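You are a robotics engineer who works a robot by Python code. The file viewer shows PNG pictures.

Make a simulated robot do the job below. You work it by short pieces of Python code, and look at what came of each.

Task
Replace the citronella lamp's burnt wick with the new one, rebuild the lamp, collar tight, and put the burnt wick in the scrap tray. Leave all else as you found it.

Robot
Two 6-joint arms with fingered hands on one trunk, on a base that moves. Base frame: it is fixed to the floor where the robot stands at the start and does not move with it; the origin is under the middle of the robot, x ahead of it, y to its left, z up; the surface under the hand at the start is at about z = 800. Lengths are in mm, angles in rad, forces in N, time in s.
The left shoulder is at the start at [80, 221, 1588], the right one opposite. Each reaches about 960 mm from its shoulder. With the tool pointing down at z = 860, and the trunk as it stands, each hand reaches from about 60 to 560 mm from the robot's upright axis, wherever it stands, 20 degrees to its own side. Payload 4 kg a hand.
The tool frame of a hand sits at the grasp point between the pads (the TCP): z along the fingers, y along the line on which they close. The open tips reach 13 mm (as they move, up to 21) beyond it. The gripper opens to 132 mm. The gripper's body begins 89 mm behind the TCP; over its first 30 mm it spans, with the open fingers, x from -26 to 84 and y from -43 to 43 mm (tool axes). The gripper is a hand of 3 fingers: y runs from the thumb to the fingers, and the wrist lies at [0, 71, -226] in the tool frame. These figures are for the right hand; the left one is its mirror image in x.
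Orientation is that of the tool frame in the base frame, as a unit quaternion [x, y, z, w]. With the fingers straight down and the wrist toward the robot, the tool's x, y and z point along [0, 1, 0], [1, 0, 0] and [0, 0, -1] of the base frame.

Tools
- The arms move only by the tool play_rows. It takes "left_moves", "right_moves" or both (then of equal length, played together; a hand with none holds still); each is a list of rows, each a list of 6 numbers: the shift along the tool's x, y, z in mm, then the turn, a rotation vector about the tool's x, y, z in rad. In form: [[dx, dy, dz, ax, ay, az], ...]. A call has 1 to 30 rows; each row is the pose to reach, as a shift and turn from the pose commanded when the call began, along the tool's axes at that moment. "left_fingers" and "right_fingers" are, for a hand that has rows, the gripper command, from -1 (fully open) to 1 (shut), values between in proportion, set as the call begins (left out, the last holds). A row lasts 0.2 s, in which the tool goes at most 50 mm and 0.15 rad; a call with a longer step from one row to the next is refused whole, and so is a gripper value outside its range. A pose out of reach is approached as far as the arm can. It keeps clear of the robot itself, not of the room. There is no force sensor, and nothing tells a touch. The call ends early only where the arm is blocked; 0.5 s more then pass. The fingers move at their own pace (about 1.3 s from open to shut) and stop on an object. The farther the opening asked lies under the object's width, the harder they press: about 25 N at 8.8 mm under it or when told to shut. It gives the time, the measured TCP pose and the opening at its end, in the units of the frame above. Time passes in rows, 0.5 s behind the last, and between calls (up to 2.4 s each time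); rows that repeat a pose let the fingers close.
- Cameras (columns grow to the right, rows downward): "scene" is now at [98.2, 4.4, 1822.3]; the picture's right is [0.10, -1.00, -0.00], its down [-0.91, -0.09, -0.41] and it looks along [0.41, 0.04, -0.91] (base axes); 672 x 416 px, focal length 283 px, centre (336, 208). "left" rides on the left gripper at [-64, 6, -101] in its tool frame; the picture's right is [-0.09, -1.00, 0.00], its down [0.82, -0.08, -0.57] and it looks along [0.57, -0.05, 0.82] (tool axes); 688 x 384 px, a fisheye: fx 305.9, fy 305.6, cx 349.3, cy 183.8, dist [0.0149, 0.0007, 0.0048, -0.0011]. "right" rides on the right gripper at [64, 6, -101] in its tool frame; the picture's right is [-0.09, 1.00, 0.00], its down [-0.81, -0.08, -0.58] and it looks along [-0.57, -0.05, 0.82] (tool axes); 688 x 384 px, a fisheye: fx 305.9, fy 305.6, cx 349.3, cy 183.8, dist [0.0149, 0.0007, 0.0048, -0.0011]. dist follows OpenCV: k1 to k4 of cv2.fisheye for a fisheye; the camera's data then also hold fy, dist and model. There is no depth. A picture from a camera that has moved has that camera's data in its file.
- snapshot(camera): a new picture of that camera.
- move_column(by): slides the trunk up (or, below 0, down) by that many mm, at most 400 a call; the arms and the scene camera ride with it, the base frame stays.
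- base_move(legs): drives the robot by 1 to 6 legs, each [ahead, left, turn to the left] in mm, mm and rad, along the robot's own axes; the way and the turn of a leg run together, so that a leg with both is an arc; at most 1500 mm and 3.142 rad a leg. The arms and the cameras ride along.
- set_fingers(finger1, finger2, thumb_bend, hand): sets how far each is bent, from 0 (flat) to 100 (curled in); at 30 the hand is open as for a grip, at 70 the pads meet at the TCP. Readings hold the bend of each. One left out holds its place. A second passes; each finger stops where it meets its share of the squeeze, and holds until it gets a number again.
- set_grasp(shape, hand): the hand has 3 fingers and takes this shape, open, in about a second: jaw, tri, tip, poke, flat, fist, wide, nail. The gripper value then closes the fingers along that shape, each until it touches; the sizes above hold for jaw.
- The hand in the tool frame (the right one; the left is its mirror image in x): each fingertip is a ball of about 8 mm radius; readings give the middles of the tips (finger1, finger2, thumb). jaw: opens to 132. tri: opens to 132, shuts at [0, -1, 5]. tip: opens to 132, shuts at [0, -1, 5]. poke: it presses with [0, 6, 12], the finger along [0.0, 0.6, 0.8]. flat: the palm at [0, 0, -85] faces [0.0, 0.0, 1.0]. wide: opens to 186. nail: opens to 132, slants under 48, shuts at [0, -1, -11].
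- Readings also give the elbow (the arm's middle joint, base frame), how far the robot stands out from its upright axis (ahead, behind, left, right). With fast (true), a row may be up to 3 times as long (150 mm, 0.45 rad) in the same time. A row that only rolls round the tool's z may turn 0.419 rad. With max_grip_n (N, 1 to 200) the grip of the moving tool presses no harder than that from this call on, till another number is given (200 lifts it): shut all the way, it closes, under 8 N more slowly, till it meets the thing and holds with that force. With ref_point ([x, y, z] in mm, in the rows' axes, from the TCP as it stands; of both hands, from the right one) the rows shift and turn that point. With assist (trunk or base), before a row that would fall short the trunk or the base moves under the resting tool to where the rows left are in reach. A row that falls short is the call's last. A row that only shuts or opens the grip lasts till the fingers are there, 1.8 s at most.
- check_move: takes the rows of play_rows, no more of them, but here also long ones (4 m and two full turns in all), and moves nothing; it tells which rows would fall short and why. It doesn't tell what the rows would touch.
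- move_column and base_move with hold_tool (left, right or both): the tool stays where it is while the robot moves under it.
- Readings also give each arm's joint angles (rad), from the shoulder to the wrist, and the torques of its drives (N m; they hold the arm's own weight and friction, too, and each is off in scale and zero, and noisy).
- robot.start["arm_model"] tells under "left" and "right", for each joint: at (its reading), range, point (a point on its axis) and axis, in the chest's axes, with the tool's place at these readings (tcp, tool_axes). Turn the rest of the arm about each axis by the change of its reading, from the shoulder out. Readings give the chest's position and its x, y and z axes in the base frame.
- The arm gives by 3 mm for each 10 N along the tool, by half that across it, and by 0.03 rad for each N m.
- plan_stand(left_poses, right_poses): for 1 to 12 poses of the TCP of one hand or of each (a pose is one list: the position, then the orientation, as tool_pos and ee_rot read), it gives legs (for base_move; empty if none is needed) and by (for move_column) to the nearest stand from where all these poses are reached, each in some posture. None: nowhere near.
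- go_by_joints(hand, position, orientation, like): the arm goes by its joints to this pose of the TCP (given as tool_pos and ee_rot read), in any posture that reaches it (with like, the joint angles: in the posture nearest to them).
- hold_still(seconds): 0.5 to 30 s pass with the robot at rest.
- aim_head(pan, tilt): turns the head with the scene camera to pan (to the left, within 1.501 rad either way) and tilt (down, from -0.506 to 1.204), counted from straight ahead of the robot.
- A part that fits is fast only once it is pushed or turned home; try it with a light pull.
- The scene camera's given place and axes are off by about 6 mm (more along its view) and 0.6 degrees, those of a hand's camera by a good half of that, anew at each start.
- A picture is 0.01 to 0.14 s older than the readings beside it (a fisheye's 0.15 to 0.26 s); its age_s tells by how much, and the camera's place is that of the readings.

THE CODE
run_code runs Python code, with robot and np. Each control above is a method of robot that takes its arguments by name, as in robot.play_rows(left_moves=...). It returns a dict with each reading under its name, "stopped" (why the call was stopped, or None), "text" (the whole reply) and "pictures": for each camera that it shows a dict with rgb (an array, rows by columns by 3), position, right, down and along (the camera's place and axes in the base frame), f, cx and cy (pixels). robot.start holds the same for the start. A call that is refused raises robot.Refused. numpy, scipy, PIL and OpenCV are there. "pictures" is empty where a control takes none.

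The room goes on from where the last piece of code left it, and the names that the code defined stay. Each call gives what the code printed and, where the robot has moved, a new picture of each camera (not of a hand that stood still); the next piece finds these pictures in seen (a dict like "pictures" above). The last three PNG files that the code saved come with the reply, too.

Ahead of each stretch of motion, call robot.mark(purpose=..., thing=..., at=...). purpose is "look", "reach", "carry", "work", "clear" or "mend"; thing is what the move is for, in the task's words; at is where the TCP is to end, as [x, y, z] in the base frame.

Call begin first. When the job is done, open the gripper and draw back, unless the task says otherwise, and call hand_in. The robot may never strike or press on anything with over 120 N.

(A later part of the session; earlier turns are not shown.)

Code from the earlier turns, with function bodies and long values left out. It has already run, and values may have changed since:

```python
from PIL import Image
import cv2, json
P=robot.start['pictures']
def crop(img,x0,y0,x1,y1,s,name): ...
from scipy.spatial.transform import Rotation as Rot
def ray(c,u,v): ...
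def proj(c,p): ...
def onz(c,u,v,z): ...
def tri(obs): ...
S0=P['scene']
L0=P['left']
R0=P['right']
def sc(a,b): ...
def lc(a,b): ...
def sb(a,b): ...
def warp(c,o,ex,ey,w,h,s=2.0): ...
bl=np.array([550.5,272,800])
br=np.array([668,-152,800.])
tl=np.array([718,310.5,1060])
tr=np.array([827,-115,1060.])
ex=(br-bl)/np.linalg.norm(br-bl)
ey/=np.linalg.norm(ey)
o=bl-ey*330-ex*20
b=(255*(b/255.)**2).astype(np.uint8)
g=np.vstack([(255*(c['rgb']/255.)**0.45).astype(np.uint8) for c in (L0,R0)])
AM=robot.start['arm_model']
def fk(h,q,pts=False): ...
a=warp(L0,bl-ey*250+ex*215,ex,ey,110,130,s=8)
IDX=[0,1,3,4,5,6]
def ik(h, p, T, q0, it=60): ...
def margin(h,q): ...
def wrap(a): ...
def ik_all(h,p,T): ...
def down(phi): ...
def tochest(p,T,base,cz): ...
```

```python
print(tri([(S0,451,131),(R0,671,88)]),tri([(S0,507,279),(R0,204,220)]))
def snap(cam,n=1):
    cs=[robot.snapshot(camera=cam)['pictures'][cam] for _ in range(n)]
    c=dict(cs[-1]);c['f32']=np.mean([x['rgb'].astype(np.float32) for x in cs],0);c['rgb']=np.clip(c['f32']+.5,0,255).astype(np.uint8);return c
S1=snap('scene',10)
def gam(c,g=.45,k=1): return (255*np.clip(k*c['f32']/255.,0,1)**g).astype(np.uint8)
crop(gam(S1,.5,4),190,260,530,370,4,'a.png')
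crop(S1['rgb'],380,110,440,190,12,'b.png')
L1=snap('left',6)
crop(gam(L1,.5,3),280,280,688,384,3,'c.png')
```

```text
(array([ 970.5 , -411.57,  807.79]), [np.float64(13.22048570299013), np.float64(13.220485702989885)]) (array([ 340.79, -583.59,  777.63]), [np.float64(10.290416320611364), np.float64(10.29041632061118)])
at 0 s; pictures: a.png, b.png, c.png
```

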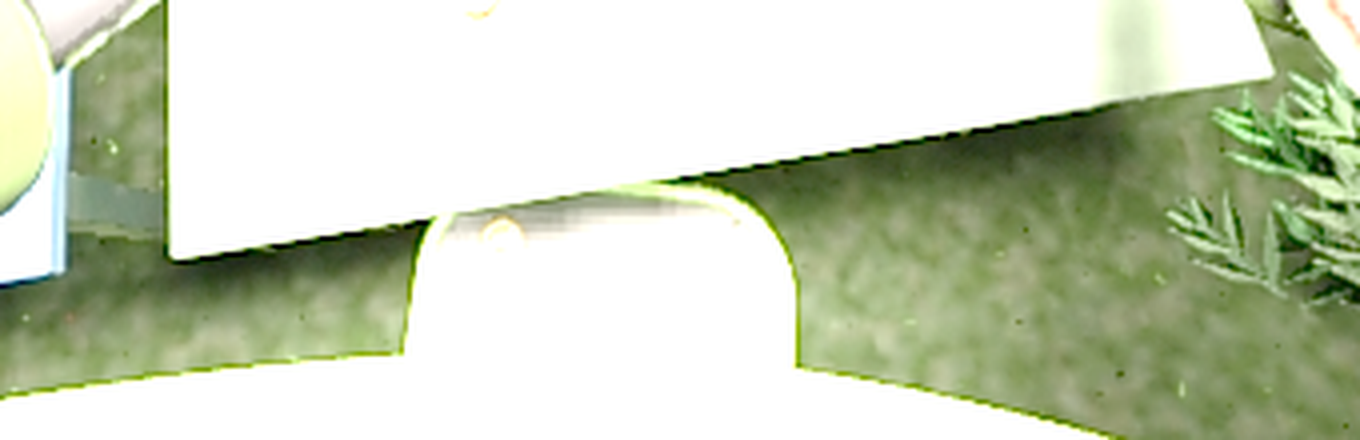

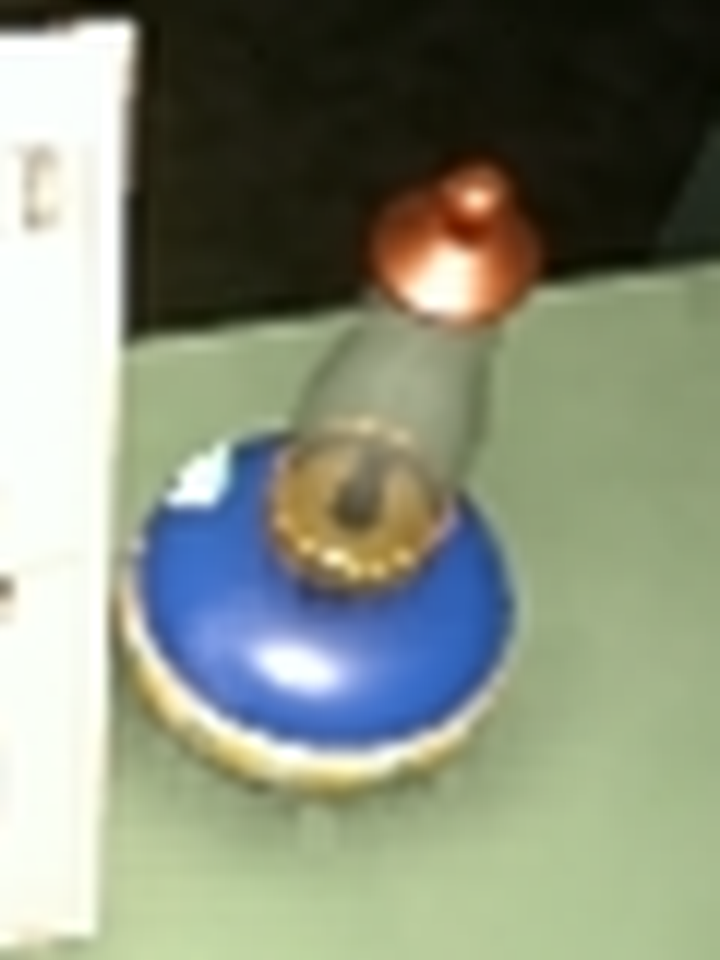

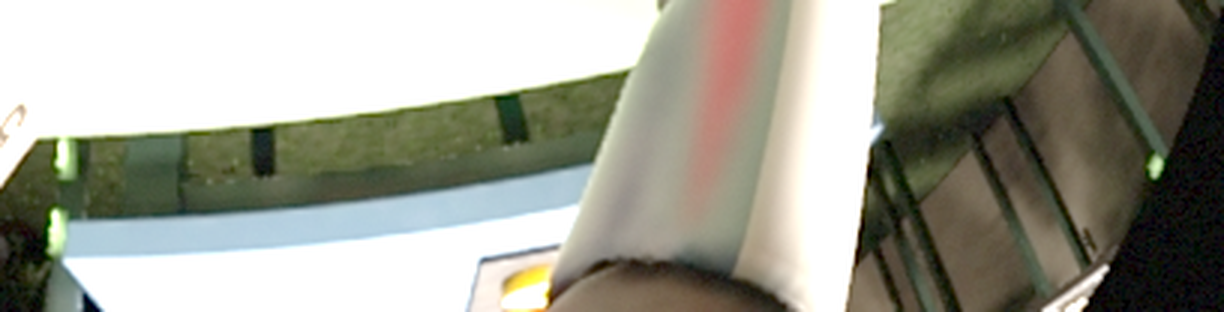

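```python
def side(psi,tilt):
    # right hand, fingers toward heading psi, tipped down by tilt, camera on top
    p,t=np.radians([psi,tilt]);z=np.array([np.cos(p)*np.cos(t),np.sin(p)*np.cos(t),-np.sin(t)]);y=np.array([np.sin(p),-np.cos(p),0]);return np.c_[np.cross(y,z),y,z]
def show(h,name,p,T,base,cz):
    s=ik_all(h,*tochest(p,T,base,cz))
    if not s: print(name,'--');return
    q=s[0];el=fk(h,q,True)[2][3]
    print(name,np.round(q[IDX],2),'m %.2f'%margin(h,q),'elbow',np.round(el+[4,0,cz]))
base=(120,-150,0);cz=1390;W=np.array([640,-270.])
for psi in (40,48): show('right','R at L %d'%psi,[790,-220,830],side(psi,12),base,cz)
show('right','R at W',[*W,830],side(42,12),base,cz)
show('right','R ready',[693,-307,900],side(42,12),base,cz)
for phi in (145,150,160,200,240,270,285,300): show('left','collar %d'%phi,[*W,895],down(phi),base,cz)
for phi in (170,200,230): show('left','over cap %d'%phi,[*W,1080],down(phi),base,cz)
for phi in (170,200,230): show('left','chimney spot %d'%phi,[420,-250,980],down(phi),base,cz)
for phi in (200,230,260): show('left','tray %d'%phi,[520,-65,880],down(phi),base,cz)
for phi in (230,250,270,290):
    show('left','wick %d'%phi,[338,126,895],down(phi),base,cz);show('left','wick up %d'%phi,[338,126,960],down(phi),base,cz)
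for phi in (180,200,220): show('left','ready %d'%phi,[560,-20,1075],down(phi),base,cz)
# thumb profile from the left camera
def pose(r,h): return np.array(r[h+'_tool_pos'],float),Rot.from_quat(r[h+'_ee_rot']).as_matrix()
p0,T0=pose(robot.start,'left')
def intool(c,u,v,x,p0,T0):
    o=T0.T@(c['position']-p0);d=T0.T@ray(c,u,v);return o+d*(x-o[0])/d[0]
for n,(u,v,x) in dict(tip=(515,172,0),tipend=(515,156,0),j=(545,243,-10),inner1=(499,200,0),inner2=(500,260,0),inner3=(470,370,0),outer=(580,250,0),outer2=(570,370,0),f_j1=(147,130,-20),f_j2=(120,188,-22),f_out=(95,200,-12),f_in=(175,215,-12),f_in2=(212,370,-12),f_out2=(110,370,-12)).items(): print(n,intool(L0,u,v,x,p0,T0))
```

```text
R at L 40 [ 0.1   0.38  0.74  1.45 -1.44 -0.29] m 0.56 elbow [ 255. -237. 1058.]
R at L 48 [ 0.12  0.56  0.43  1.38 -1.57 -0.45] m 0.40 elbow [ 310. -248. 1095.]
R at W [ 0.3  -0.04  1.31  1.37 -1.69 -0.19] m 0.32 elbow [ 102. -227. 1014.]
R ready [ 0.35  0.07  1.39  1.39 -1.77 -0.  ] m 0.24 elbow [ 140. -242. 1019.]
collar 145 [-0.67  0.31  1.59 -0.04 -1.21 -3.08] m -0.08 elbow [ 199.  128. 1045.]
collar 150 [-0.68  0.31  1.58 -0.11 -1.21 -2.98] m 0.02 elbow [ 198.  127. 1046.]
collar 160 [-0.7   0.32  1.57 -0.24 -1.24 -2.79] m 0.22 elbow [ 198.  122. 1047.]
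collar 200 [-0.77  0.41  1.44 -0.62 -1.52 -2.09] m 0.49 elbow [ 212.   93. 1062.]
collar 240 [-0.78  0.55  1.21 -0.71 -1.89 -1.5 ] m 0.12 elbow [ 242.   61. 1091.]
collar 270 [-0.75  0.66  1.03 -0.58 -2.13 -1.02] m -0.12 elbow [ 269.   45. 1118.]
collar 285 [-0.73  0.7   0.95 -0.45 -2.22 -0.75] m -0.21 elbow [ 282.   41. 1130.]
collar 300 [-0.7   0.74  0.89 -0.29 -2.28 -0.46] m -0.27 elbow [ 293.   41. 1139.]
over cap 170 [-0.73  0.55  1.81 -0.35 -1.73 -2.76] m 0.25 elbow [ 250.   71. 1091.]
over cap 200 [-0.77  0.61  1.7  -0.65 -1.89 -2.36] m 0.12 elbow [ 255.   51. 1104.]
over cap 230 [-0.79  0.69  1.55 -0.84 -2.11 -1.98] m -0.11 elbow [ 268.   33. 1125.]
chimney spot 170 [-1.12  0.05  2.21 -0.56 -1.77 -2.45] m 0.24 elbow [ 105.  171. 1018.]
chimney spot 200 [-1.15  0.13  2.11 -0.79 -2.03 -2.08] m -0.02 elbow [ 115.  143. 1024.]
chimney spot 230 [-1.13  0.22  1.99 -0.91 -2.31 -1.74] m -0.31 elbow [ 130.  115. 1032.]
tray 200 [-0.57 -0.18  2.13 -0.53 -1.49 -2.31] m 0.43 elbow [  54.  239. 1014.]
tray 230 [-0.61 -0.09  2.04 -0.72 -1.81 -1.89] m 0.20 elbow [  83.  220. 1013.]
tray 260 [-0.59  0.    1.94 -0.76 -2.12 -1.51] m -0.11 elbow [ 112.  200. 1015.]
wick 230 [-0.   -0.83  2.54 -0.54 -1.27 -2.22] m 0.02 elbow [-171.  223. 1108.]
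wick up 230 [-0.   -0.79  2.72 -0.52 -1.46 -2.34] m -0.16 elbow [-160.  223. 1099.]
wick 250 [-0.11 -0.75  2.52 -0.67 -1.57 -1.88] m 0.05 elbow [-147.  247. 1089.]
wick up 250 [-0.11 -0.7   2.69 -0.69 -1.75 -2.03] m -0.13 elbow [-131.  245. 1078.]
wick 270 [-0.12 -0.66  2.49 -0.72 -1.84 -1.65] m 0.08 elbow [-120.  246. 1071.]
wick up 270 [-0.12 -0.6   2.66 -0.78 -2.01 -1.82] m -0.09 elbow [ -99.  244. 1059.]
wick 290 [-0.08 -0.58  2.45 -0.73 -2.07 -1.44] m -0.06 elbow [ -95.  235. 1056.]
wick up 290 [-0.08 -0.51  2.61 -0.84 -2.24 -1.64] m -0.23 elbow [ -71.  234. 1044.]
ready 180 [-0.31  0.16  2.44 -0.21 -1.92 -2.98] m 0.03 elbow [ 172.  193. 1026.]
ready 200 [-0.38  0.18  2.41 -0.48 -1.99 -2.75] m 0.02 elbow [ 178.  183. 1029.]
ready 220 [-0.42  0.22  2.35 -0.73 -2.09 -2.55] m -0.08 elbow [ 189.  173. 1033.]
tip [  0.   -80.57  13.51]
tipend [  0.   -89.71  31.07]
j [-10.   -58.6  -45.39]
inner1 [  0.   -60.16 -10.79]
inner2 [  0.   -47.07 -43.13]
inner3 [  0.   -26.84 -77.85]
outer [  0.   -86.97 -39.34]
outer2 [  0.   -55.95 -82.92]
f_j1 [-20.    76.69 -12.38]
f_j2 [-22.    61.87 -49.11]
f_out [-12.    80.46 -44.29]
f_in [-12.    48.86 -45.83]
f_in2 [-12.    25.78 -84.1 ]
f_out2 [-12.    45.53 -89.6 ]
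at 0 s; pictures: none, as the robot has not moved
```

```python
def ev(base,cz,W):
    print('=====',base,cz,W)
    for psi in (40,46): show('right','R at L %d'%psi,[790,-220,830],side(psi,12),base,cz)
    show('right','R at W',[*W,830],side(44,12),base,cz)
    show('right','R ready',[693,-307,900],side(44,12),base,cz)
    for phi in (160,200,240,255,270): show('left','collar %d'%phi,[*W,895],down(phi),base,cz)
    for phi in (170,200,230): show('left','over cap %d'%phi,[*W,1080],down(phi),base,cz)
    for phi in (170,200): show('left','chimney spot %d'%phi,[440,-250,980],down(phi),base,cz)
    for phi in (200,230,): show('left','tray %d'%phi,[520,-65,880],down(phi),base,cz)
    for phi in (220,240,260):
        show('left','wick %d'%phi,[338,126,895],down(phi),base,cz);show('left','wick up %d'%phi,[338,126,960],down(phi),base,cz)
    for phi in (180,200): show('left','ready %d'%phi,[570,-60,1075],down(phi),base,cz)
ev((120,-180,.26),1435,[645,-270])
ev((120,-180,.4),1455,[630,-270])
```

```text
===== (120, -180, 0.26) 1435 [645, -270]
R at L 40 [ 0.37  0.29  0.73  1.46 -1.44 -0.4 ] m 0.57 elbow [ 213. -271. 1087.]
R at L 46 [ 0.39  0.39  0.56  1.4  -1.54 -0.48] m 0.47 elbow [ 245. -288. 1105.]
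R at W [ 0.61 -0.08  1.2   1.31 -1.73 -0.35] m 0.28 elbow [  86. -224. 1059.]
R ready [ 0.66 -0.01  1.36  1.34 -1.83 -0.14] m 0.18 elbow [ 106. -240. 1060.]
collar 160 [-0.86  0.42  1.29 -0.19 -1.04 -2.85] m 0.15 elbow [ 202.   79. 1109.]
collar 200 [-0.93  0.51  1.15 -0.6  -1.3  -2.06] m 0.70 elbow [ 209.   48. 1127.]
collar 240 [-0.95  0.69  0.84 -0.69 -1.65 -1.42] m 0.36 elbow [ 236.    4. 1171.]
collar 255 [-0.94  0.78  0.68 -0.64 -1.75 -1.18] m 0.26 elbow [ 251.  -12. 1195.]
collar 270 [-0.92  0.89  0.46 -0.54 -1.8  -0.91] m 0.21 elbow [ 269.  -30. 1230.]
over cap 170 [-0.88  0.57  1.61 -0.28 -1.54 -2.78] m 0.22 elbow [ 229.   41. 1141.]
over cap 200 [-0.93  0.63  1.5  -0.58 -1.7  -2.33] m 0.31 elbow [ 230.   20. 1155.]
over cap 230 [-0.95  0.72  1.33 -0.76 -1.93 -1.9 ] m 0.07 elbow [ 240.   -2. 1179.]
chimney spot 170 [-1.16  0.06  2.05 -0.44 -1.55 -2.53] m 0.45 elbow [ 103.  167. 1063.]
chimney spot 200 [-1.21  0.13  1.95 -0.69 -1.81 -2.1 ] m 0.20 elbow [ 111.  140. 1069.]
tray 200 [-0.69 -0.09  1.91 -0.49 -1.31 -2.36] m 0.64 elbow [  83.  219. 1058.]
tray 230 [-0.74 -0.01  1.82 -0.68 -1.62 -1.89] m 0.39 elbow [ 107.  198. 1060.]
wick 220 [-0.08 -0.65  2.35 -0.37 -1.1  -2.55] m 0.21 elbow [-117.  239. 1114.]
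wick up 220 [-0.08 -0.63  2.53 -0.34 -1.3  -2.63] m 0.04 elbow [-109.  238. 1109.]
wick 240 [-0.2  -0.6   2.33 -0.58 -1.34 -2.13] m 0.24 elbow [ -97.  258. 1104.]
wick up 240 [-0.2  -0.57  2.5  -0.57 -1.52 -2.25] m 0.06 elbow [ -87.  256. 1098.]
wick 260 [-0.25 -0.53  2.29 -0.68 -1.6  -1.83] m 0.27 elbow [ -72.  261. 1092.]
wick up 260 [-0.25 -0.49  2.46 -0.7  -1.77 -1.97] m 0.10 elbow [ -59.  258. 1086.]
ready 180 [-0.57  0.21  2.17 -0.2  -1.71 -2.93] m 0.07 elbow [ 177.  159. 1077.]
ready 200 [-0.63  0.24  2.14 -0.45 -1.79 -2.66] m 0.22 elbow [ 181.  149. 1080.]
===== (120, -180, 0.4) 1455 [630, -270]
R at L 40 [ 0.57  0.26  0.7   1.44 -1.48 -0.47] m 0.53 elbow [ 193. -291. 1104.]
R at L 46 [ 0.59  0.38  0.51  1.37 -1.57 -0.55] m 0.44 elbow [ 224. -316. 1122.]
R at W [ 0.87 -0.12  1.17  1.23 -1.81 -0.45] m 0.20 elbow [  75. -214. 1079.]
R ready [ 0.88 -0.03  1.31  1.29 -1.89 -0.23] m 0.12 elbow [  96. -240. 1080.]
collar 160 [-0.98  0.47  1.16 -0.18 -0.95 -2.85] m 0.15 elbow [ 193.   53. 1139.]
collar 200 [-1.05  0.57  1.   -0.61 -1.22 -2.02] m 0.79 elbow [ 195.   19. 1160.]
collar 240 [-1.07  0.79  0.6  -0.69 -1.53 -1.34] m 0.48 elbow [ 220.  -35. 1218.]
collar 255 --
collar 270 --
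over cap 170 [-1.    0.58  1.52 -0.27 -1.46 -2.77] m 0.23 elbow [ 207.   21. 1163.]
over cap 200 [-1.05  0.64  1.41 -0.57 -1.63 -2.3 ] m 0.38 elbow [ 206.    0. 1179.]
over cap 230 [-1.07  0.74  1.23 -0.73 -1.86 -1.86] m 0.14 elbow [ 214.  -25. 1205.]
chimney spot 170 [-1.24  0.09  1.95 -0.41 -1.46 -2.55] m 0.45 elbow [ 103.  154. 1085.]
chimney spot 200 [-1.29  0.17  1.85 -0.66 -1.72 -2.1 ] m 0.29 elbow [ 107.  127. 1092.]
tray 200 [-0.8  -0.01  1.77 -0.48 -1.24 -2.36] m 0.64 elbow [ 103.  199. 1080.]
tray 230 [-0.84  0.07  1.67 -0.67 -1.54 -1.88] m 0.46 elbow [ 122.  175. 1084.]
wick 220 [-0.26 -0.56  2.25 -0.39 -1.11 -2.51] m 0.32 elbow [ -80.  264. 1116.]
wick up 220 [-0.26 -0.53  2.43 -0.36 -1.3  -2.59] m 0.14 elbow [ -72.  262. 1112.]
wick 240 [-0.35 -0.5   2.22 -0.59 -1.34 -2.12] m 0.35 elbow [ -59.  273. 1108.]
wick up 240 [-0.35 -0.48  2.39 -0.57 -1.51 -2.23] m 0.17 elbow [ -50.  270. 1104.]
wick 260 [-0.4  -0.44  2.18 -0.68 -1.59 -1.82] m 0.39 elbow [ -35.  270. 1099.]
wick up 260 [-0.4  -0.41  2.35 -0.7  -1.75 -1.95] m 0.22 elbow [ -25.  266. 1095.]
ready 180 [-0.69  0.25  2.05 -0.18 -1.62 -2.93] m 0.07 elbow [ 179.  141. 1101.]
ready 200 [-0.74  0.27  2.01 -0.42 -1.7  -2.64] m 0.31 elbow [ 182.  129. 1105.]
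at 0 s; pictures: none, as the robot has not moved
```

```python
BASE=(120,-180,.30);CZ=1440;W=np.array([645,-270.])
def virt(p,T):
    Rb=Rot.from_euler('z',BASE[2]).as_matrix()
    return Rb.T@(np.array(p,float)-[BASE[0],BASE[1],0])+[2,1,1588-CZ],Rb.T@T
def pl(p,T): return [*map(float,p),*map(float,Rot.from_matrix(T).as_quat())]
lp=[([*W,895],down(160)),([*W,895],down(250)),([*W,1080],down(200)),([440,-250,980],down(190)),([520,-65,880],down(220)),([338,126,895],down(245)),([338,126,960],down(245))]
rp=[([790,-220,830],side(44,12)),([*W,830],side(44,12)),([693,-307,900],side(44,12))]
r=robot.plan_stand(left_poses=[pl(*virt(*a)) for a in lp],right_poses=[pl(*virt(*a)) for a in rp]);print(r['text'])
ST=dict(robot.start)
def upd(r):
    for k,v in r.items():
        if k not in('pictures',): ST[k]=v
    if r.get('stopped'): print('STOPPED',r['stopped'])
    return r
def chest(): return np.array(ST['chest position'],float),np.array(ST['chest axes'],float).T
def w2c(p,T):
    c,C=chest();return C.T@(np.array(p,float)-c),C.T@T
def c2w(p,T):
    c,C=chest();return C@p+c,C@T
def mkrows(p0,T0,poses): return [[*map(float,T0.T@(np.array(p)-p0)),*map(float,Rot.from_matrix(T0.T@T).as_rotvec())] for p,T in poses]
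def prof(n,ramp=3):
    v=np.array([min(1,(i+1)/(ramp+1),(n-i)/(ramp+1)) for i in range(n)]);return np.cumsum(v)/v.sum()
def resample(dense,n=None,vmax=42,wmax=.135,ramp=3):
    d=[max(np.linalg.norm(b[0]-a[0])/vmax,Rot.from_matrix(a[1].T@b[1]).magnitude()/wmax,1e-6) for a,b in zip(dense,dense[1:])]
    s=np.r_[0,np.cumsum(d)]
    if n is None:
        n=max(2,int(np.ceil(s[-1])))
        while np.diff(np.r_[0,prof(n,ramp)]).max()*s[-1]>1: n+=1
    out=[]
    for u in prof(n,ramp)*s[-1]:
        i=min(np.searchsorted(s,u,'right')-1,len(dense)-2);f=(u-s[i])/(s[i+1]-s[i]);a,b=dense[i],dense[i+1]
        out.append((a[0]+f*(b[0]-a[0]),a[1]@Rot.from_rotvec(f*Rot.from_matrix(a[1].T@b[1]).as_rotvec()).as_matrix()))
    return out
def jpath(h,p,T,N=60):
    q0=np.array(ST[h+'_joint angles']);q1=ik_all(h,*w2c(p,T))[0]
    p0,T0=pose(ST,h);e=p0-c2w(*fk(h,q0))[0]
    D=[]
    for f in np.linspace(0,1,N):
        a,b=c2w(*fk(h,q0+f*(q1-q0)));D.append((a+(1-f)*e,b))
    D[0]=(p0,T0);D[-1]=(np.array(p,float),T)
    return D
def qcheck(h,poses,verbose=False):
    q=np.array(ST[h+'_joint angles']);ms=[]
    for p,T in poses:
        q,ok=ik(h,*w2c(p,T),q);ms.append(margin(h,q) if ok else -9)
        if verbose: print(np.round(p),np.round(T[:,2],2),np.round(q[IDX],2),round(ms[-1],2))
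    return min(ms)
DL=jpath('left',*virt([560,-35,1075],down(205)));DR=jpath('right',*virt([693,-307,900],side(44,12)))
PL=resample(DL);PR=resample(DR,len(PL));print(len(PL))
qcheck('left',PL,True);qcheck('right',PR[::2],True)
print(robot.check_move(left_moves=mkrows(*pose(ST,'left'),PL),right_moves=mkrows(*pose(ST,'right'),PR))['text'])
```

```text
legs: [[-75.0, -225.0, 0.0], [0.0, 0.0, 0.262]]
by: -100.0
27
[567.  46. 966.] [ 0.01 -0.02 -1.  ] [-0.3   0.65  0.66  0.2  -1.97  0.29] 0.03
[571.  39. 969.] [ 0.04 -0.05 -1.  ] [-0.31  0.64  0.7   0.19 -1.97  0.23] 0.04
[578.  29. 974.] [ 0.07 -0.1  -0.99] [-0.32  0.63  0.74  0.17 -1.97  0.14] 0.04
[584.  15. 982.] [ 0.11 -0.16 -0.98] [-0.33  0.61  0.81  0.14 -1.96  0.03] 0.05
[589.   2. 990.] [ 0.13 -0.22 -0.97] [-0.34  0.59  0.87  0.12 -1.95 -0.09] 0.05
[ 592.  -11. 1000.] [ 0.15 -0.28 -0.95] [-0.36  0.57  0.93  0.09 -1.95 -0.2 ] 0.06
[ 594.  -23. 1011.] [ 0.16 -0.34 -0.93] [-0.37  0.56  0.99  0.06 -1.94 -0.32] 0.07
[ 593.  -35. 1022.] [ 0.15 -0.39 -0.91] [-0.38  0.54  1.05  0.04 -1.93 -0.44] 0.07
[ 591.  -45. 1033.] [ 0.14 -0.43 -0.89] [-0.39  0.52  1.11  0.01 -1.93 -0.55] 0.08
[ 587.  -54. 1045.] [ 0.12 -0.47 -0.87] [-0.41  0.5   1.17 -0.02 -1.92 -0.67] 0.09
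[ 582.  -61. 1057.] [ 0.1  -0.5  -0.86] [-0.42  0.49  1.23 -0.04 -1.91 -0.79] 0.1
[ 575.  -68. 1069.] [ 0.07 -0.52 -0.85] [-0.43  0.47  1.29 -0.07 -1.9  -0.91] 0.1
[ 568.  -72. 1080.] [ 0.04 -0.54 -0.84] [-0.44  0.45  1.35 -0.1  -1.9  -1.03] 0.11
[ 560.  -75. 1091.] [ 0.01 -0.54 -0.84] [-0.46  0.43  1.41 -0.13 -1.89 -1.15] 0.12
[ 551.  -76. 1102.] [-0.03 -0.53 -0.85] [-0.47  0.41  1.47 -0.15 -1.88 -1.28] 0.13
[ 541.  -76. 1113.] [-0.06 -0.52 -0.85] [-0.48  0.4   1.53 -0.18 -1.87 -1.4 ] 0.13
[ 532.  -74. 1124.] [-0.08 -0.49 -0.87] [-0.5   0.38  1.6  -0.21 -1.86 -1.52] 0.14
[ 522.  -70. 1135.] [-0.1  -0.46 -0.88] [-0.51  0.36  1.66 -0.24 -1.86 -1.65] 0.15
[ 513.  -64. 1145.] [-0.12 -0.42 -0.9 ] [-0.52  0.34  1.72 -0.27 -1.85 -1.78] 0.16
[ 504.  -57. 1156.] [-0.13 -0.37 -0.92] [-0.54  0.32  1.79 -0.3  -1.84 -1.9 ] 0.17
[ 496.  -48. 1166.] [-0.13 -0.31 -0.94] [-0.55  0.3   1.85 -0.33 -1.83 -2.03] 0.18
[ 488.  -37. 1178.] [-0.11 -0.25 -0.96] [-0.56  0.29  1.92 -0.36 -1.82 -2.16] 0.18
[ 481.  -26. 1190.] [-0.09 -0.18 -0.98] [-0.58  0.27  1.98 -0.39 -1.81 -2.29] 0.19
[ 474.  -12. 1202.] [-0.06 -0.11 -0.99] [-0.59  0.25  2.05 -0.42 -1.81 -2.43] 0.2
[ 470.   -2. 1212.] [-0.03 -0.06 -1.  ] [-0.6   0.23  2.1  -0.44 -1.8  -2.53] 0.21
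[ 467.    6. 1219.] [-0.01 -0.02 -1.  ] [-0.61  0.22  2.13 -0.46 -1.79 -2.6 ] 0.21
[ 465.    9. 1223.] [ 0. -0. -1.] [-0.61  0.22  2.15 -0.47 -1.79 -2.63] 0.22
[ 556. -393.  960.] [ 0.01  0.01 -1.  ] [ 0.31  0.62  0.7  -0.2  -1.99 -0.33] 0.02
[ 551. -383.  951.] [ 0.05  0.08 -1.  ] [ 0.33  0.58  0.75 -0.12 -1.98 -0.32] 0.02
[ 544. -367.  940.] [ 0.11  0.18 -0.98] [ 0.37  0.53  0.81  0.01 -1.97 -0.31] 0.04
[ 538. -351.  933.] [ 0.18  0.27 -0.95] [ 0.4   0.47  0.86  0.14 -1.96 -0.3 ] 0.05
[ 534. -336.  931.] [ 0.26  0.35 -0.9 ] [ 0.44  0.42  0.92  0.27 -1.95 -0.28] 0.06
[ 531. -322.  933.] [ 0.34  0.42 -0.84] [ 0.47  0.36  0.97  0.4  -1.94 -0.27] 0.07
[ 529. -310.  939.] [ 0.42  0.47 -0.78] [ 0.51  0.31  1.03  0.53 -1.92 -0.26] 0.08
[ 528. -300.  948.] [ 0.5  0.5 -0.7] [ 0.54  0.26  1.08  0.66 -1.91 -0.24] 0.1
[ 527. -293.  962.] [ 0.59  0.52 -0.62] [ 0.57  0.2   1.13  0.79 -1.9  -0.23] 0.11
[ 525. -288.  978.] [ 0.66  0.53 -0.53] [ 0.61  0.15  1.19  0.92 -1.89 -0.21] 0.12
[ 522. -285.  997.] [ 0.74  0.52 -0.43] [ 0.64  0.1   1.24  1.04 -1.87 -0.2 ] 0.13
[ 519. -286. 1018.] [ 0.8   0.49 -0.33] [ 0.67  0.04  1.29  1.17 -1.86 -0.18] 0.15
[ 514. -288. 1039.] [ 0.85  0.46 -0.25] [ 0.7  -0.    1.33  1.28 -1.85 -0.17] 0.16
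[ 512. -290. 1048.] [ 0.87  0.44 -0.21] [ 0.72 -0.02  1.35  1.33 -1.84 -0.16] 0.17
every row is in reach
left fingertips at the last pose, as now bent (base frame): [[389.0, 11.0, 1218.0], [392.0, -12.0, 1218.0], [538.0, 20.0, 1220.0]]
right fingertips at the last pose, as now bent (base frame): [[549.0, -350.0, 1060.0], [545.0, -352.0, 1036.0], [479.0, -219.0, 1048.0]]
at 0 s; pictures: scene
```

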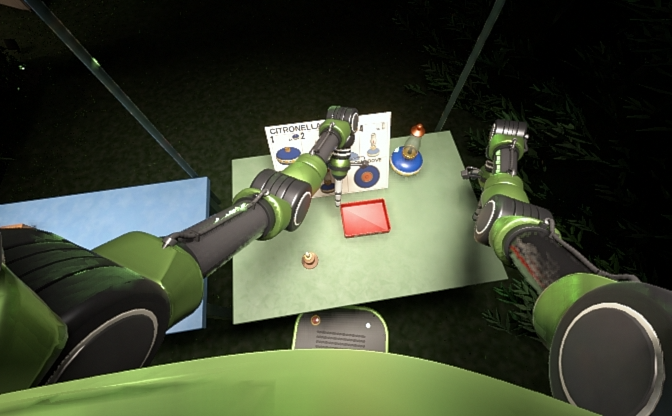

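```python
for a in lp:
    print('L',a[0],robot.plan_stand(left_poses=[pl(*virt(*a))])['text'].replace('\n',' '))
for a in rp:
    print('R',a[0],robot.plan_stand(right_poses=[pl(*virt(*a))])['text'].replace('\n',' '))
```

```text
L [np.float64(645.0), np.float64(-270.0), 895] legs: [] by: -100.0
L [np.float64(645.0), np.float64(-270.0), 895] legs: [[75.0, -150.0, 0.0]] by: 0.0
L [np.float64(645.0), np.float64(-270.0), 1080] legs: [] by: -100.0
L [440, -250, 980] legs: [] by: 0.0
L [520, -65, 880] legs: [] by: 0.0
L [338, 126, 895] legs: [] by: 0.0
L [338, 126, 960] legs: [] by: 0.0
R [790, -220, 830] legs: [] by: -200.0
R [np.float64(645.0), np.float64(-270.0), 830] legs: [] by: -100.0
R [693, -307, 900] legs: [] by: -100.0
at 0 s; pictures: scene
```

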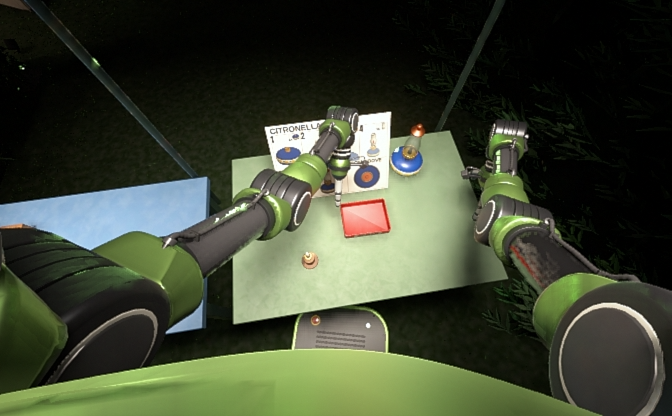

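```python
chainL=PL[2::3]+[virt(*a) for a in [([*W,1080],down(200)),([*W,990],down(200)),([440,-250,980],down(190)),([*W,895],down(160)),([*W,895],down(210)),([*W,895],down(255)),([*W,960],down(230)),([520,-65,900],down(230)),([338,126,960],down(245)),([338,126,895],down(245))]]
print(robot.check_move(left_moves=mkrows(*pose(ST,'left'),chainL))['text'])
chainR=PR[2::3]+[virt(*a) for a in [([790,-220,830],side(44,12)),([*W,845],side(44,12)),([*W,830],side(44,12))]]
print(robot.check_move(right_moves=mkrows(*pose(ST,'right'),chainR))['text'])
```

```text
left hand would fall short: row 12, 14, 15, 16, 17 (row 12: the arm would meet the other arm; short by 201.0 mm and 5.934 rad; another posture of the arm reaches the last pose; with assist the robot looks for a place from which the rows are in reach)
left fingertips at the last pose, as now bent (base frame): [[241.0, 182.0, 1038.0], [258.0, 166.0, 1038.0], [349.0, 284.0, 1039.0]]
every row is in reach
right fingertips at the last pose, as now bent (base frame): [[514.0, -301.0, 990.0], [510.0, -303.0, 966.0], [444.0, -169.0, 978.0]]
at 0 s; pictures: scene
```

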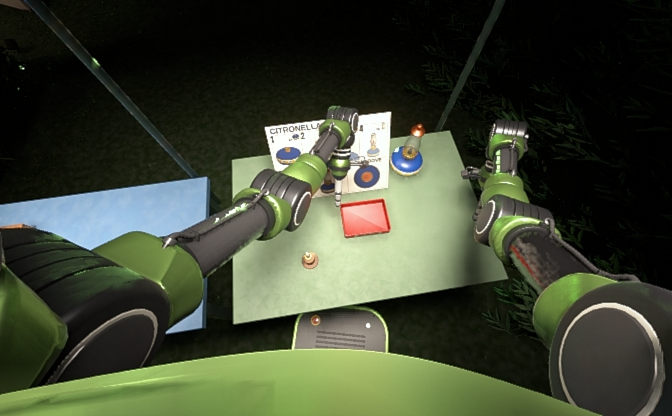

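```python
def mkrows(p0,T0,poses):
    out=[];prev=np.zeros(3)
    for p,T in poses:
        v=Rot.from_matrix(T0.T@T).as_rotvec();n=np.linalg.norm(v)
        if n>1e-6:
            v2=v*(1-2*np.pi/n)
            if np.linalg.norm(v2-prev)<np.linalg.norm(v-prev): v=v2
        prev=v;out.append([*map(float,T0.T@(np.array(p)-p0)),*map(float,v)])
    return out
cR=chainR+[chainR[-1]]*(len(chainL)-len(chainR))
print(robot.check_move(left_moves=mkrows(*pose(ST,'left'),chainL),right_moves=mkrows(*pose(ST,'right'),cR))['text'])
```

```text
every row is in reach
left fingertips at the last pose, as now bent (base frame): [[241.0, 182.0, 1038.0], [258.0, 166.0, 1038.0], [349.0, 284.0, 1039.0]]
right fingertips at the last pose, as now bent (base frame): [[514.0, -301.0, 990.0], [510.0, -303.0, 966.0], [444.0, -169.0, 978.0]]
at 0 s; pictures: scene
```

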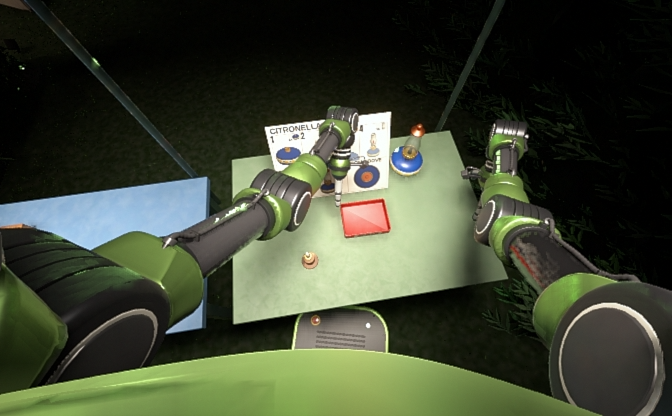

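```python
def g(w): return float(np.clip(1-2*w/132,-1,1))
LOG=[]
def play(L=None,R=None,lf=None,rf=None,**kw):
    a={}
    if L is not None and R is not None:
        n=max(len(L),len(R));L=L+[L[-1]]*(n-len(L));R=R+[R[-1]]*(n-len(R))
    if L is not None: a['left_moves']=mkrows(*pose(ST,'left'),L)
    if R is not None: a['right_moves']=mkrows(*pose(ST,'right'),R)
    if lf is not None: a['left_fingers']=lf
    if rf is not None: a['right_fingers']=rf
    r=upd(robot.play_rows(**a,**kw));LOG.append(r);return r
def brief(*hs):
    for h in hs or ('left','right'):
        p,T=pose(ST,h);print(h,p,'z',np.round(T[:,2],3).tolist(),'phi %.1f'%(np.degrees(np.arctan2(T[1,1],T[0,1]))%360),'w',ST[h+'_grip_width'],'tips',ST[h+'_fingertips'],'\n   q',ST[h+'_joint angles'],'tq',ST[h+'_joint torques'])
    print('t',ST['time_s'],'chest',ST['chest position'],ST['robot x, y, heading'])
robot.mark(purpose='reach',thing='citronella lamp',at=[693,-307,900])
r=play(PL,PR,lf=g(76));brief()
```

```text
left [ 463.1    9.6 1223. ] z [-0.004, 0.001, -1.0] phi 188.1 w 77.4 tips [[-12.3, 46.6, 5.8], [12.1, 46.3, 6.2], [-0.8, -47.3, 4.0]] 
   q [-0.614, 0.215, 0.0, 2.162, -0.469, -1.803, -2.632] tq [-1.38, 11.98, -1.11, 7.16, 0.12, 0.19, -0.02]
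right [ 508.8 -287.1 1048.8] z [0.872, 0.443, -0.208] phi 296.9 w 131.5 tips [[11.9, 73.5, 5.2], [-11.5, 74.3, 4.8], [-0.2, -75.5, 4.6]] 
   q [0.716, -0.038, 0.0, 1.381, 1.335, -1.841, -0.154] tq [0.18, 8.09, -0.09, 8.42, 0.65, -0.38, -0.22]
t 6.9 chest [2.8, -1.4, 1587.3] [2.1, 1.1, -0.0]
at 7 s; pictures: scene, right, left
```

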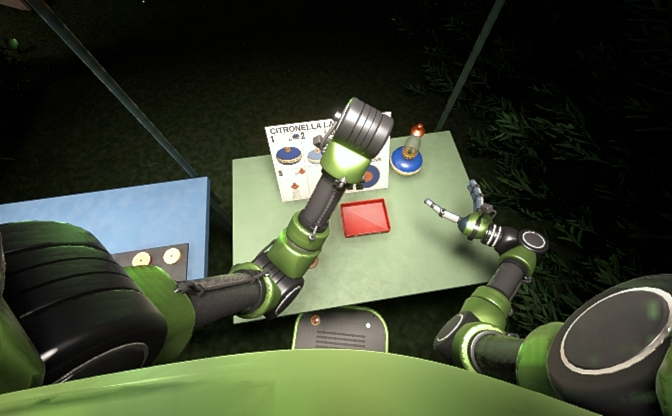

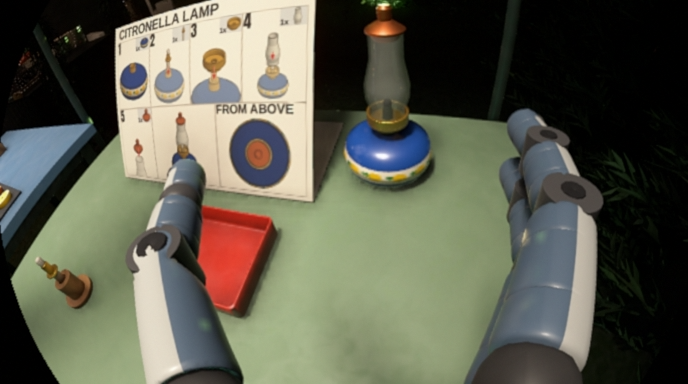

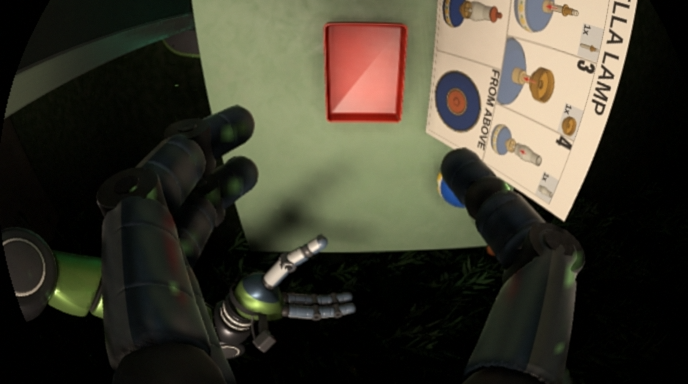

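```python
V={}
def keep(tag,n=4,cams=('scene','left','right')):
    for c in cams:
        x=snap(c,n)
        if c!='scene': x['tool']=pose(ST,c)
        V[tag+c[0]]=x
keep('1')
crop(V['1r']['rgb'],290,0,460,210,6,'a.png')
crop(V['1r']['rgb'],110,0,330,210,5,'b.png')
crop(V['1l']['rgb'],310,0,640,260,4,'c.png')
print({k:v for k,v in V['1r'].items() if k not in('rgb','f32')})
```

```text
{'position': array([ 436.2, -331.6, 1132.4]), 'right': array([ 0.43, -0.9 , -0.09]), 'down': array([-0.69, -0.26, -0.68]), 'along': array([ 0.58,  0.36, -0.73]), 'f': 305.9, 'cx': 349.3, 'cy': 183.8, 'fy': 305.6, 'dist': array([ 0.01,  0.  ,  0.  , -0.  ]), 'model': 'fisheye', 'age_s': 0.236, 'tool': (array([ 508.8, -287.1, 1048.8]), array([[ 0.19,  0.45,  0.87],
       [ 0.09, -0.89,  0.44],
       [ 0.98, -0.  , -0.21]]))}
at 7 s; pictures: a.png, b.png, c.png
```

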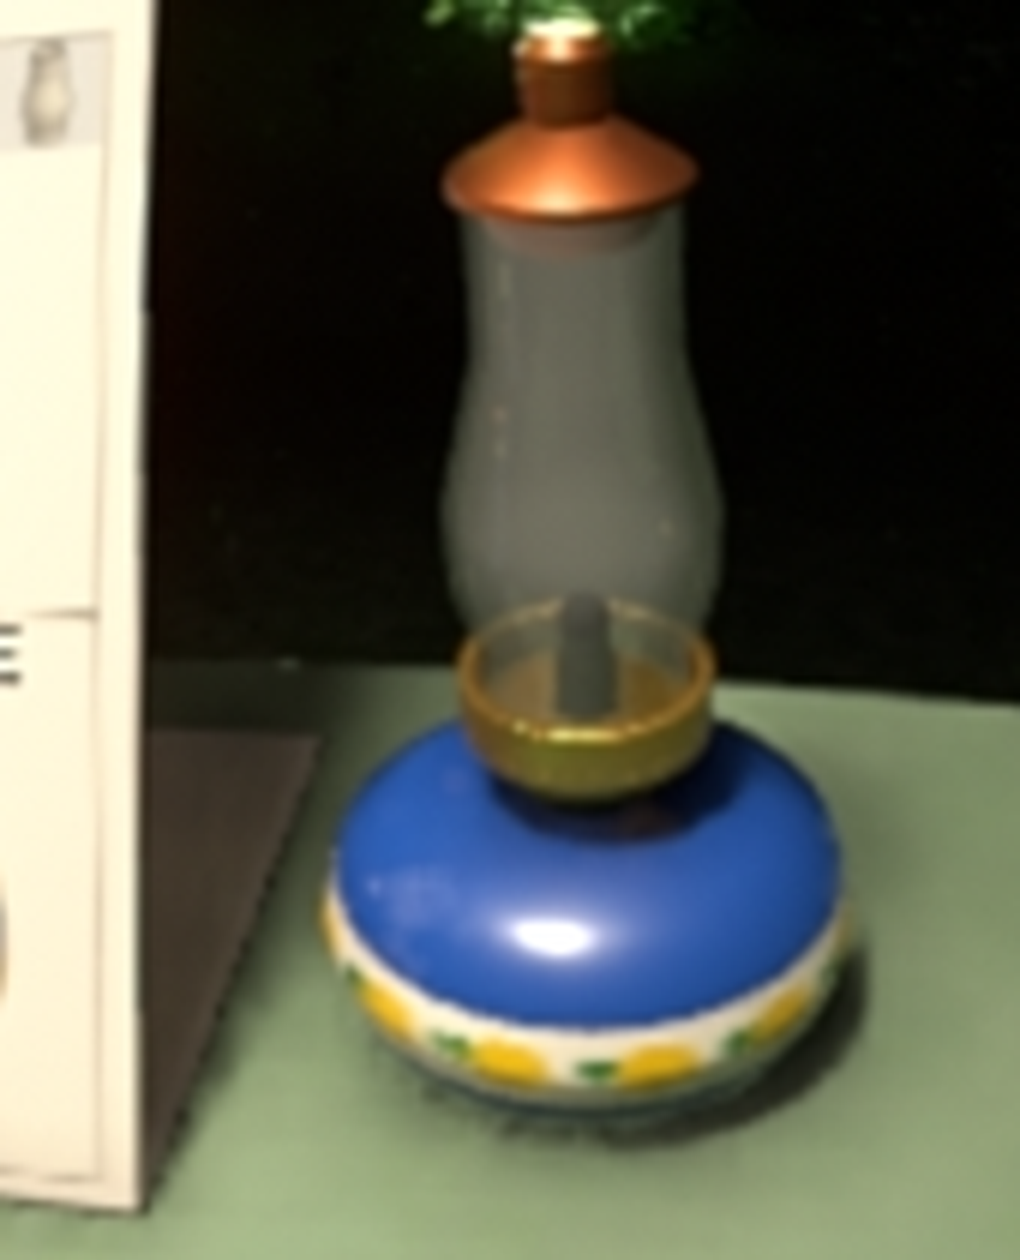

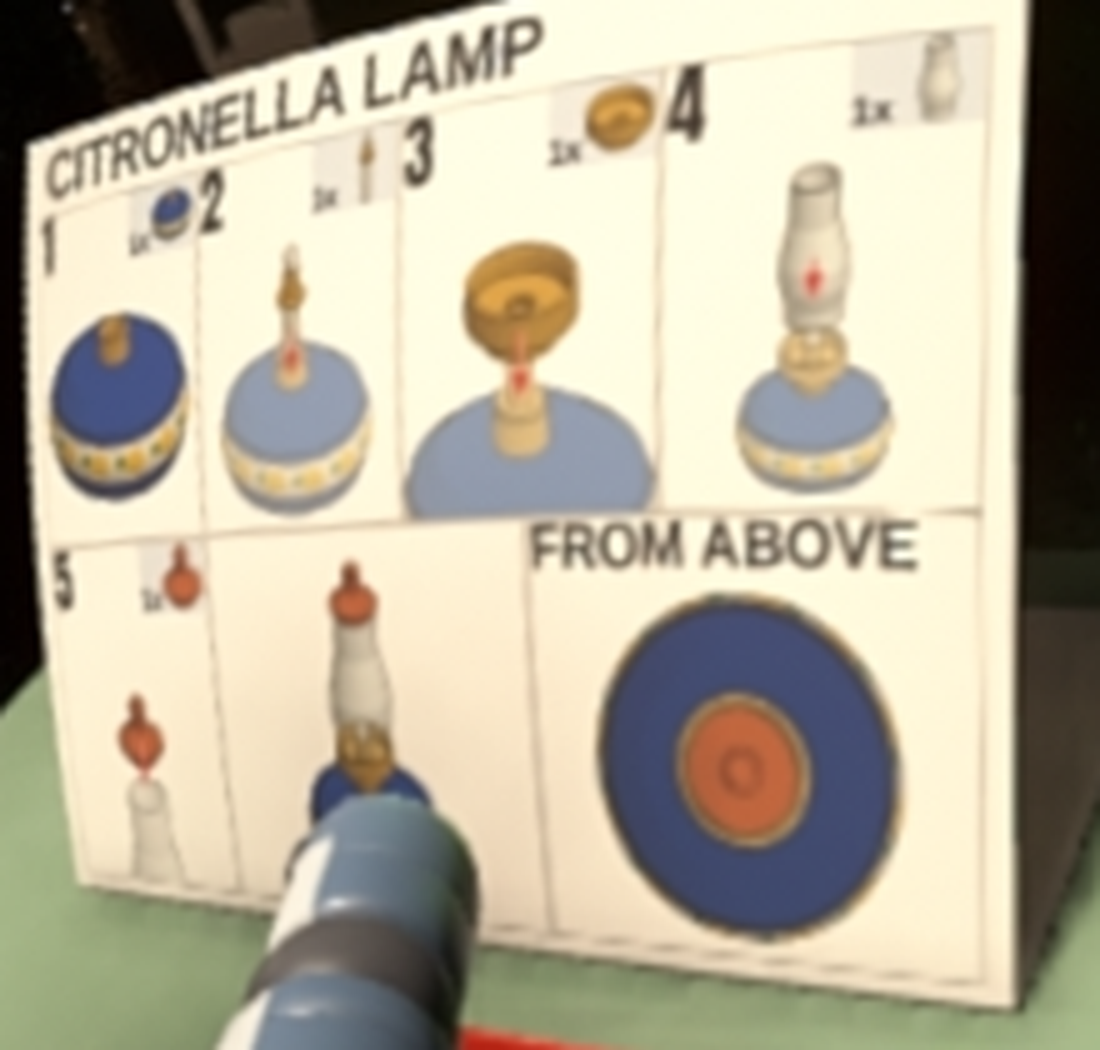

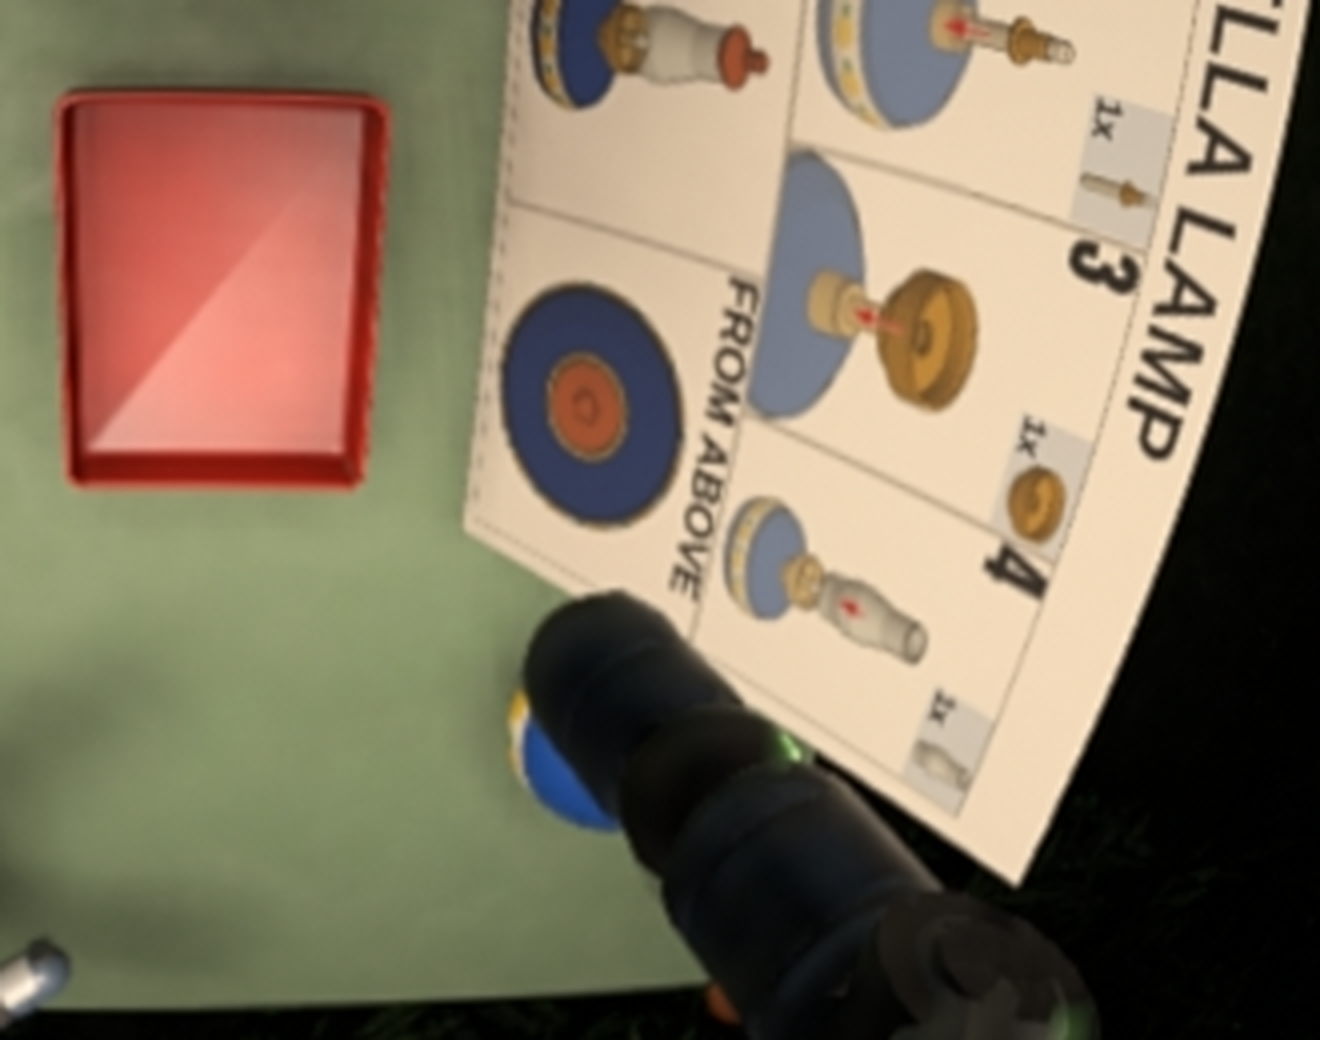

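```python
def uc(x0,y0,s): return lambda a,b:(x0+a/s-.5,y0+b/s-.5)
ra=uc(290,0,6);la=uc(310,0,4);R1=V['1r'];L1=V['1l'];S1=V['1s']
print('card br',tri([(R1,*ra(143,1212)),(L1,*la(464,528))]),tri([(R1,*ra(143,1212)),(S1,*sc(692,490))]))
print('card tr',tri([(L1,*la(1018,888)),(S1,*sc(706,108))]))
print('card bl',tri([(R1,*uc(110,0,5)(78,884)),(L0,*lc(268,690))]))
print('knob top',tri([(R1,*ra(562,32)),(S1,*sb(480,182))]))
print('collar rim c',tri([(R1,*ra(587,665)),(S1,*sb(364,497))]))
print('wick tip',tri([(R1,39,260),(L0,*lc(314,1172))]),tri([(R1,39,260),(S0,*sc(288,817))]))
print('tray far right',tri([(R1,271,219),(L1,*la(358,484))]),'near right',tri([(R1,241,315),(L1,*la(72,484))]))
def circ(c,r,z,n=90): 
    a=np.linspace(0,2*np.pi,n);return np.c_[c[0]+r*np.cos(a),c[1]+r*np.sin(a),np.full(n,z)]
def overlay(cam,box,s,curves,name,img=None,pts=()):
    x0,y0,x1,y1=box;im=cam['rgb'] if img is None else img
    im=np.array(Image.fromarray(im[y0:y1,x0:x1]).resize(((x1-x0)*s,(y1-y0)*s),Image.BICUBIC))
    for cv_ in curves:
        uv=(proj(cam,cv_)+.5-[x0,y0])*s
        for u,v in uv: cv2.circle(im,(int(round(u)),int(round(v))),1,(255,0,255),-1)
    for p in pts:
        u,v=(proj(cam,p)+.5-[x0,y0])*s;cv2.drawMarker(im,(int(u),int(v)),(0,255,255),cv2.MARKER_CROSS,14,1)
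    if name: Image.fromarray(im).save(name)
    return im
def sil(cam,ax,u,v):
    # radius and height of a silhouette point of a body of revolution about the upright through ax
    d=ray(cam,u,v);o=cam['position'];t=((np.array(ax[:2])-o[:2])@d[:2])/(d[:2]@d[:2]);p=o+t*d
    return round(float(np.cross(np.r_[d[:2]/np.linalg.norm(d[:2]),0],np.r_[p[:2]-ax[:2],0])[2]),1),round(float(p[2]),1)
ax=tri([(R1,*ra(587,665)),(S1,*sb(364,497))])[0]
for n,(a,b) in dict(knobL=(516,60),knobR=(608,60),brimL=(441,185),brimR=(698,172),topL=(464,260),topR=(686,260),neckL=(468,360),neckR=(688,360),bulgeL=(442,515),bulgeR=(723,515),colL=(457,672),colR=(716,672),fL=(320,905),fR=(855,925),wickL=(556,690),wickR=(616,690),wicktop=(585,592)).items(): print(n,sil(R1,ax,*ra(a,b)))
```

```text
card br (array([ 651.15, -133.9 ,  796.47]), [np.float64(3.294062930358582), np.float64(3.2940629303585407)]) (array([ 646.86, -147.48,  821.84]), [np.float64(7.135158411380881), np.float64(7.135158411381016)])
card tr (array([ 855.04, -122.8 , 1024.39]), [np.float64(5.007808754704353), np.float64(5.007808754704453)])
card bl (array([550.64, 259.89, 812.29]), [np.float64(1.115944688171943), np.float64(1.1159446881719286)])
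knob top (array([ 779.01, -209.76, 1047.03]), [np.float64(9.294513713312378), np.float64(9.294513713312524)])
collar rim c (array([ 771.47, -212.19,  903.42]), [np.float64(9.045061618164791), np.float64(9.045061618164636)])
wick tip (array([335.51, 127.33, 901.31]), [np.float64(0.36372039410025914), np.float64(0.3637203941001153)]) (array([336.47, 125.47, 902.93]), [np.float64(0.6888012818775082), np.float64(0.6888012818775947)])
tray far right (array([ 584.99, -113.61,  826.74]), [np.float64(2.8832498445204764), np.float64(2.8832498445206833)]) near right (array([ 461.53, -148.46,  814.23]), [np.float64(1.9151632743534361), np.float64(1.9151632743534395)])
knobL (16.0, 1038.1)
knobR (-1.4, 1037.4)
brimL (32.0, 1013.3)
brimR (-18.1, 1014.4)
topL (28.6, 996.7)
topR (-15.7, 995.3)
neckL (29.2, 974.3)
neckR (-16.0, 972.9)
bulgeL (37.1, 938.0)
bulgeR (-23.8, 936.3)
colL (36.4, 896.5)
colR (-23.3, 894.9)
fL (74.8, 835.5)
fR (-61.3, 825.6)
wickL (13.7, 889.0)
wickR (-0.2, 888.7)
wicktop (6.5, 915.6)
at 7 s; pictures: none, as the robot has not moved
```

```python
robot.mark(purpose='reach',thing='citronella lamp',at=[680,-295,900])
r=upd(robot.base_move(legs=[[81.5,-186,0.30]]));brief()
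if not r['stopped']:
    r=upd(robot.move_column(by=-148));brief()
```

```text
left [ 545.3  -17.7 1223.2] z [-0.003, 0.002, -1.0] phi 205.6 w 77.4 tips [[-12.3, 46.6, 5.8], [12.1, 46.3, 6.2], [-0.8, -47.3, 4.0]] 
   q [-0.614, 0.215, 0.0, 2.162, -0.469, -1.805, -2.632] tq [-0.98, 12.63, -1.68, 7.11, 0.19, 0.48, 0.02]
right [ 678.6 -286.9 1049.3] z [0.7, 0.683, -0.207] phi 314.3 w 131.5 tips [[11.9, 73.5, 5.2], [-11.5, 74.3, 4.8], [-0.2, -75.5, 4.6]] 
   q [0.717, -0.04, 0.0, 1.381, 1.335, -1.843, -0.155] tq [0.16, 8.74, -0.61, 6.67, 0.66, -0.19, -0.37]
t 9.4 chest [110.2, -167.4, 1587.5] [109.4, -163.6, 0.306]
left [ 547.8  -18.8 1076.1] z [-0.003, 0.002, -1.0] phi 205.6 w 77.4 tips [[-12.3, 46.6, 5.8], [12.1, 46.3, 6.2], [-0.8, -47.3, 4.0]] 
   q [-0.614, 0.216, 0.0, 2.164, -0.469, -1.805, -2.634] tq [-1.12, 12.68, -0.97, 7.2, 0.1, 0.28, 0.0]
right [ 679.5 -287.   901.1] z [0.7, 0.683, -0.207] phi 314.3 w 131.5 tips [[11.9, 73.5, 5.2], [-11.5, 74.3, 4.8], [-0.2, -75.5, 4.6]] 
   q [0.716, -0.04, 0.0, 1.382, 1.335, -1.843, -0.154] tq [0.38, 8.42, -0.51, 6.53, 0.73, -0.34, -0.33]
t 11.6 chest [111.6, -167.7, 1439.8] [109.4, -163.6, 0.306]
at 12 s; pictures: scene, right, left
```

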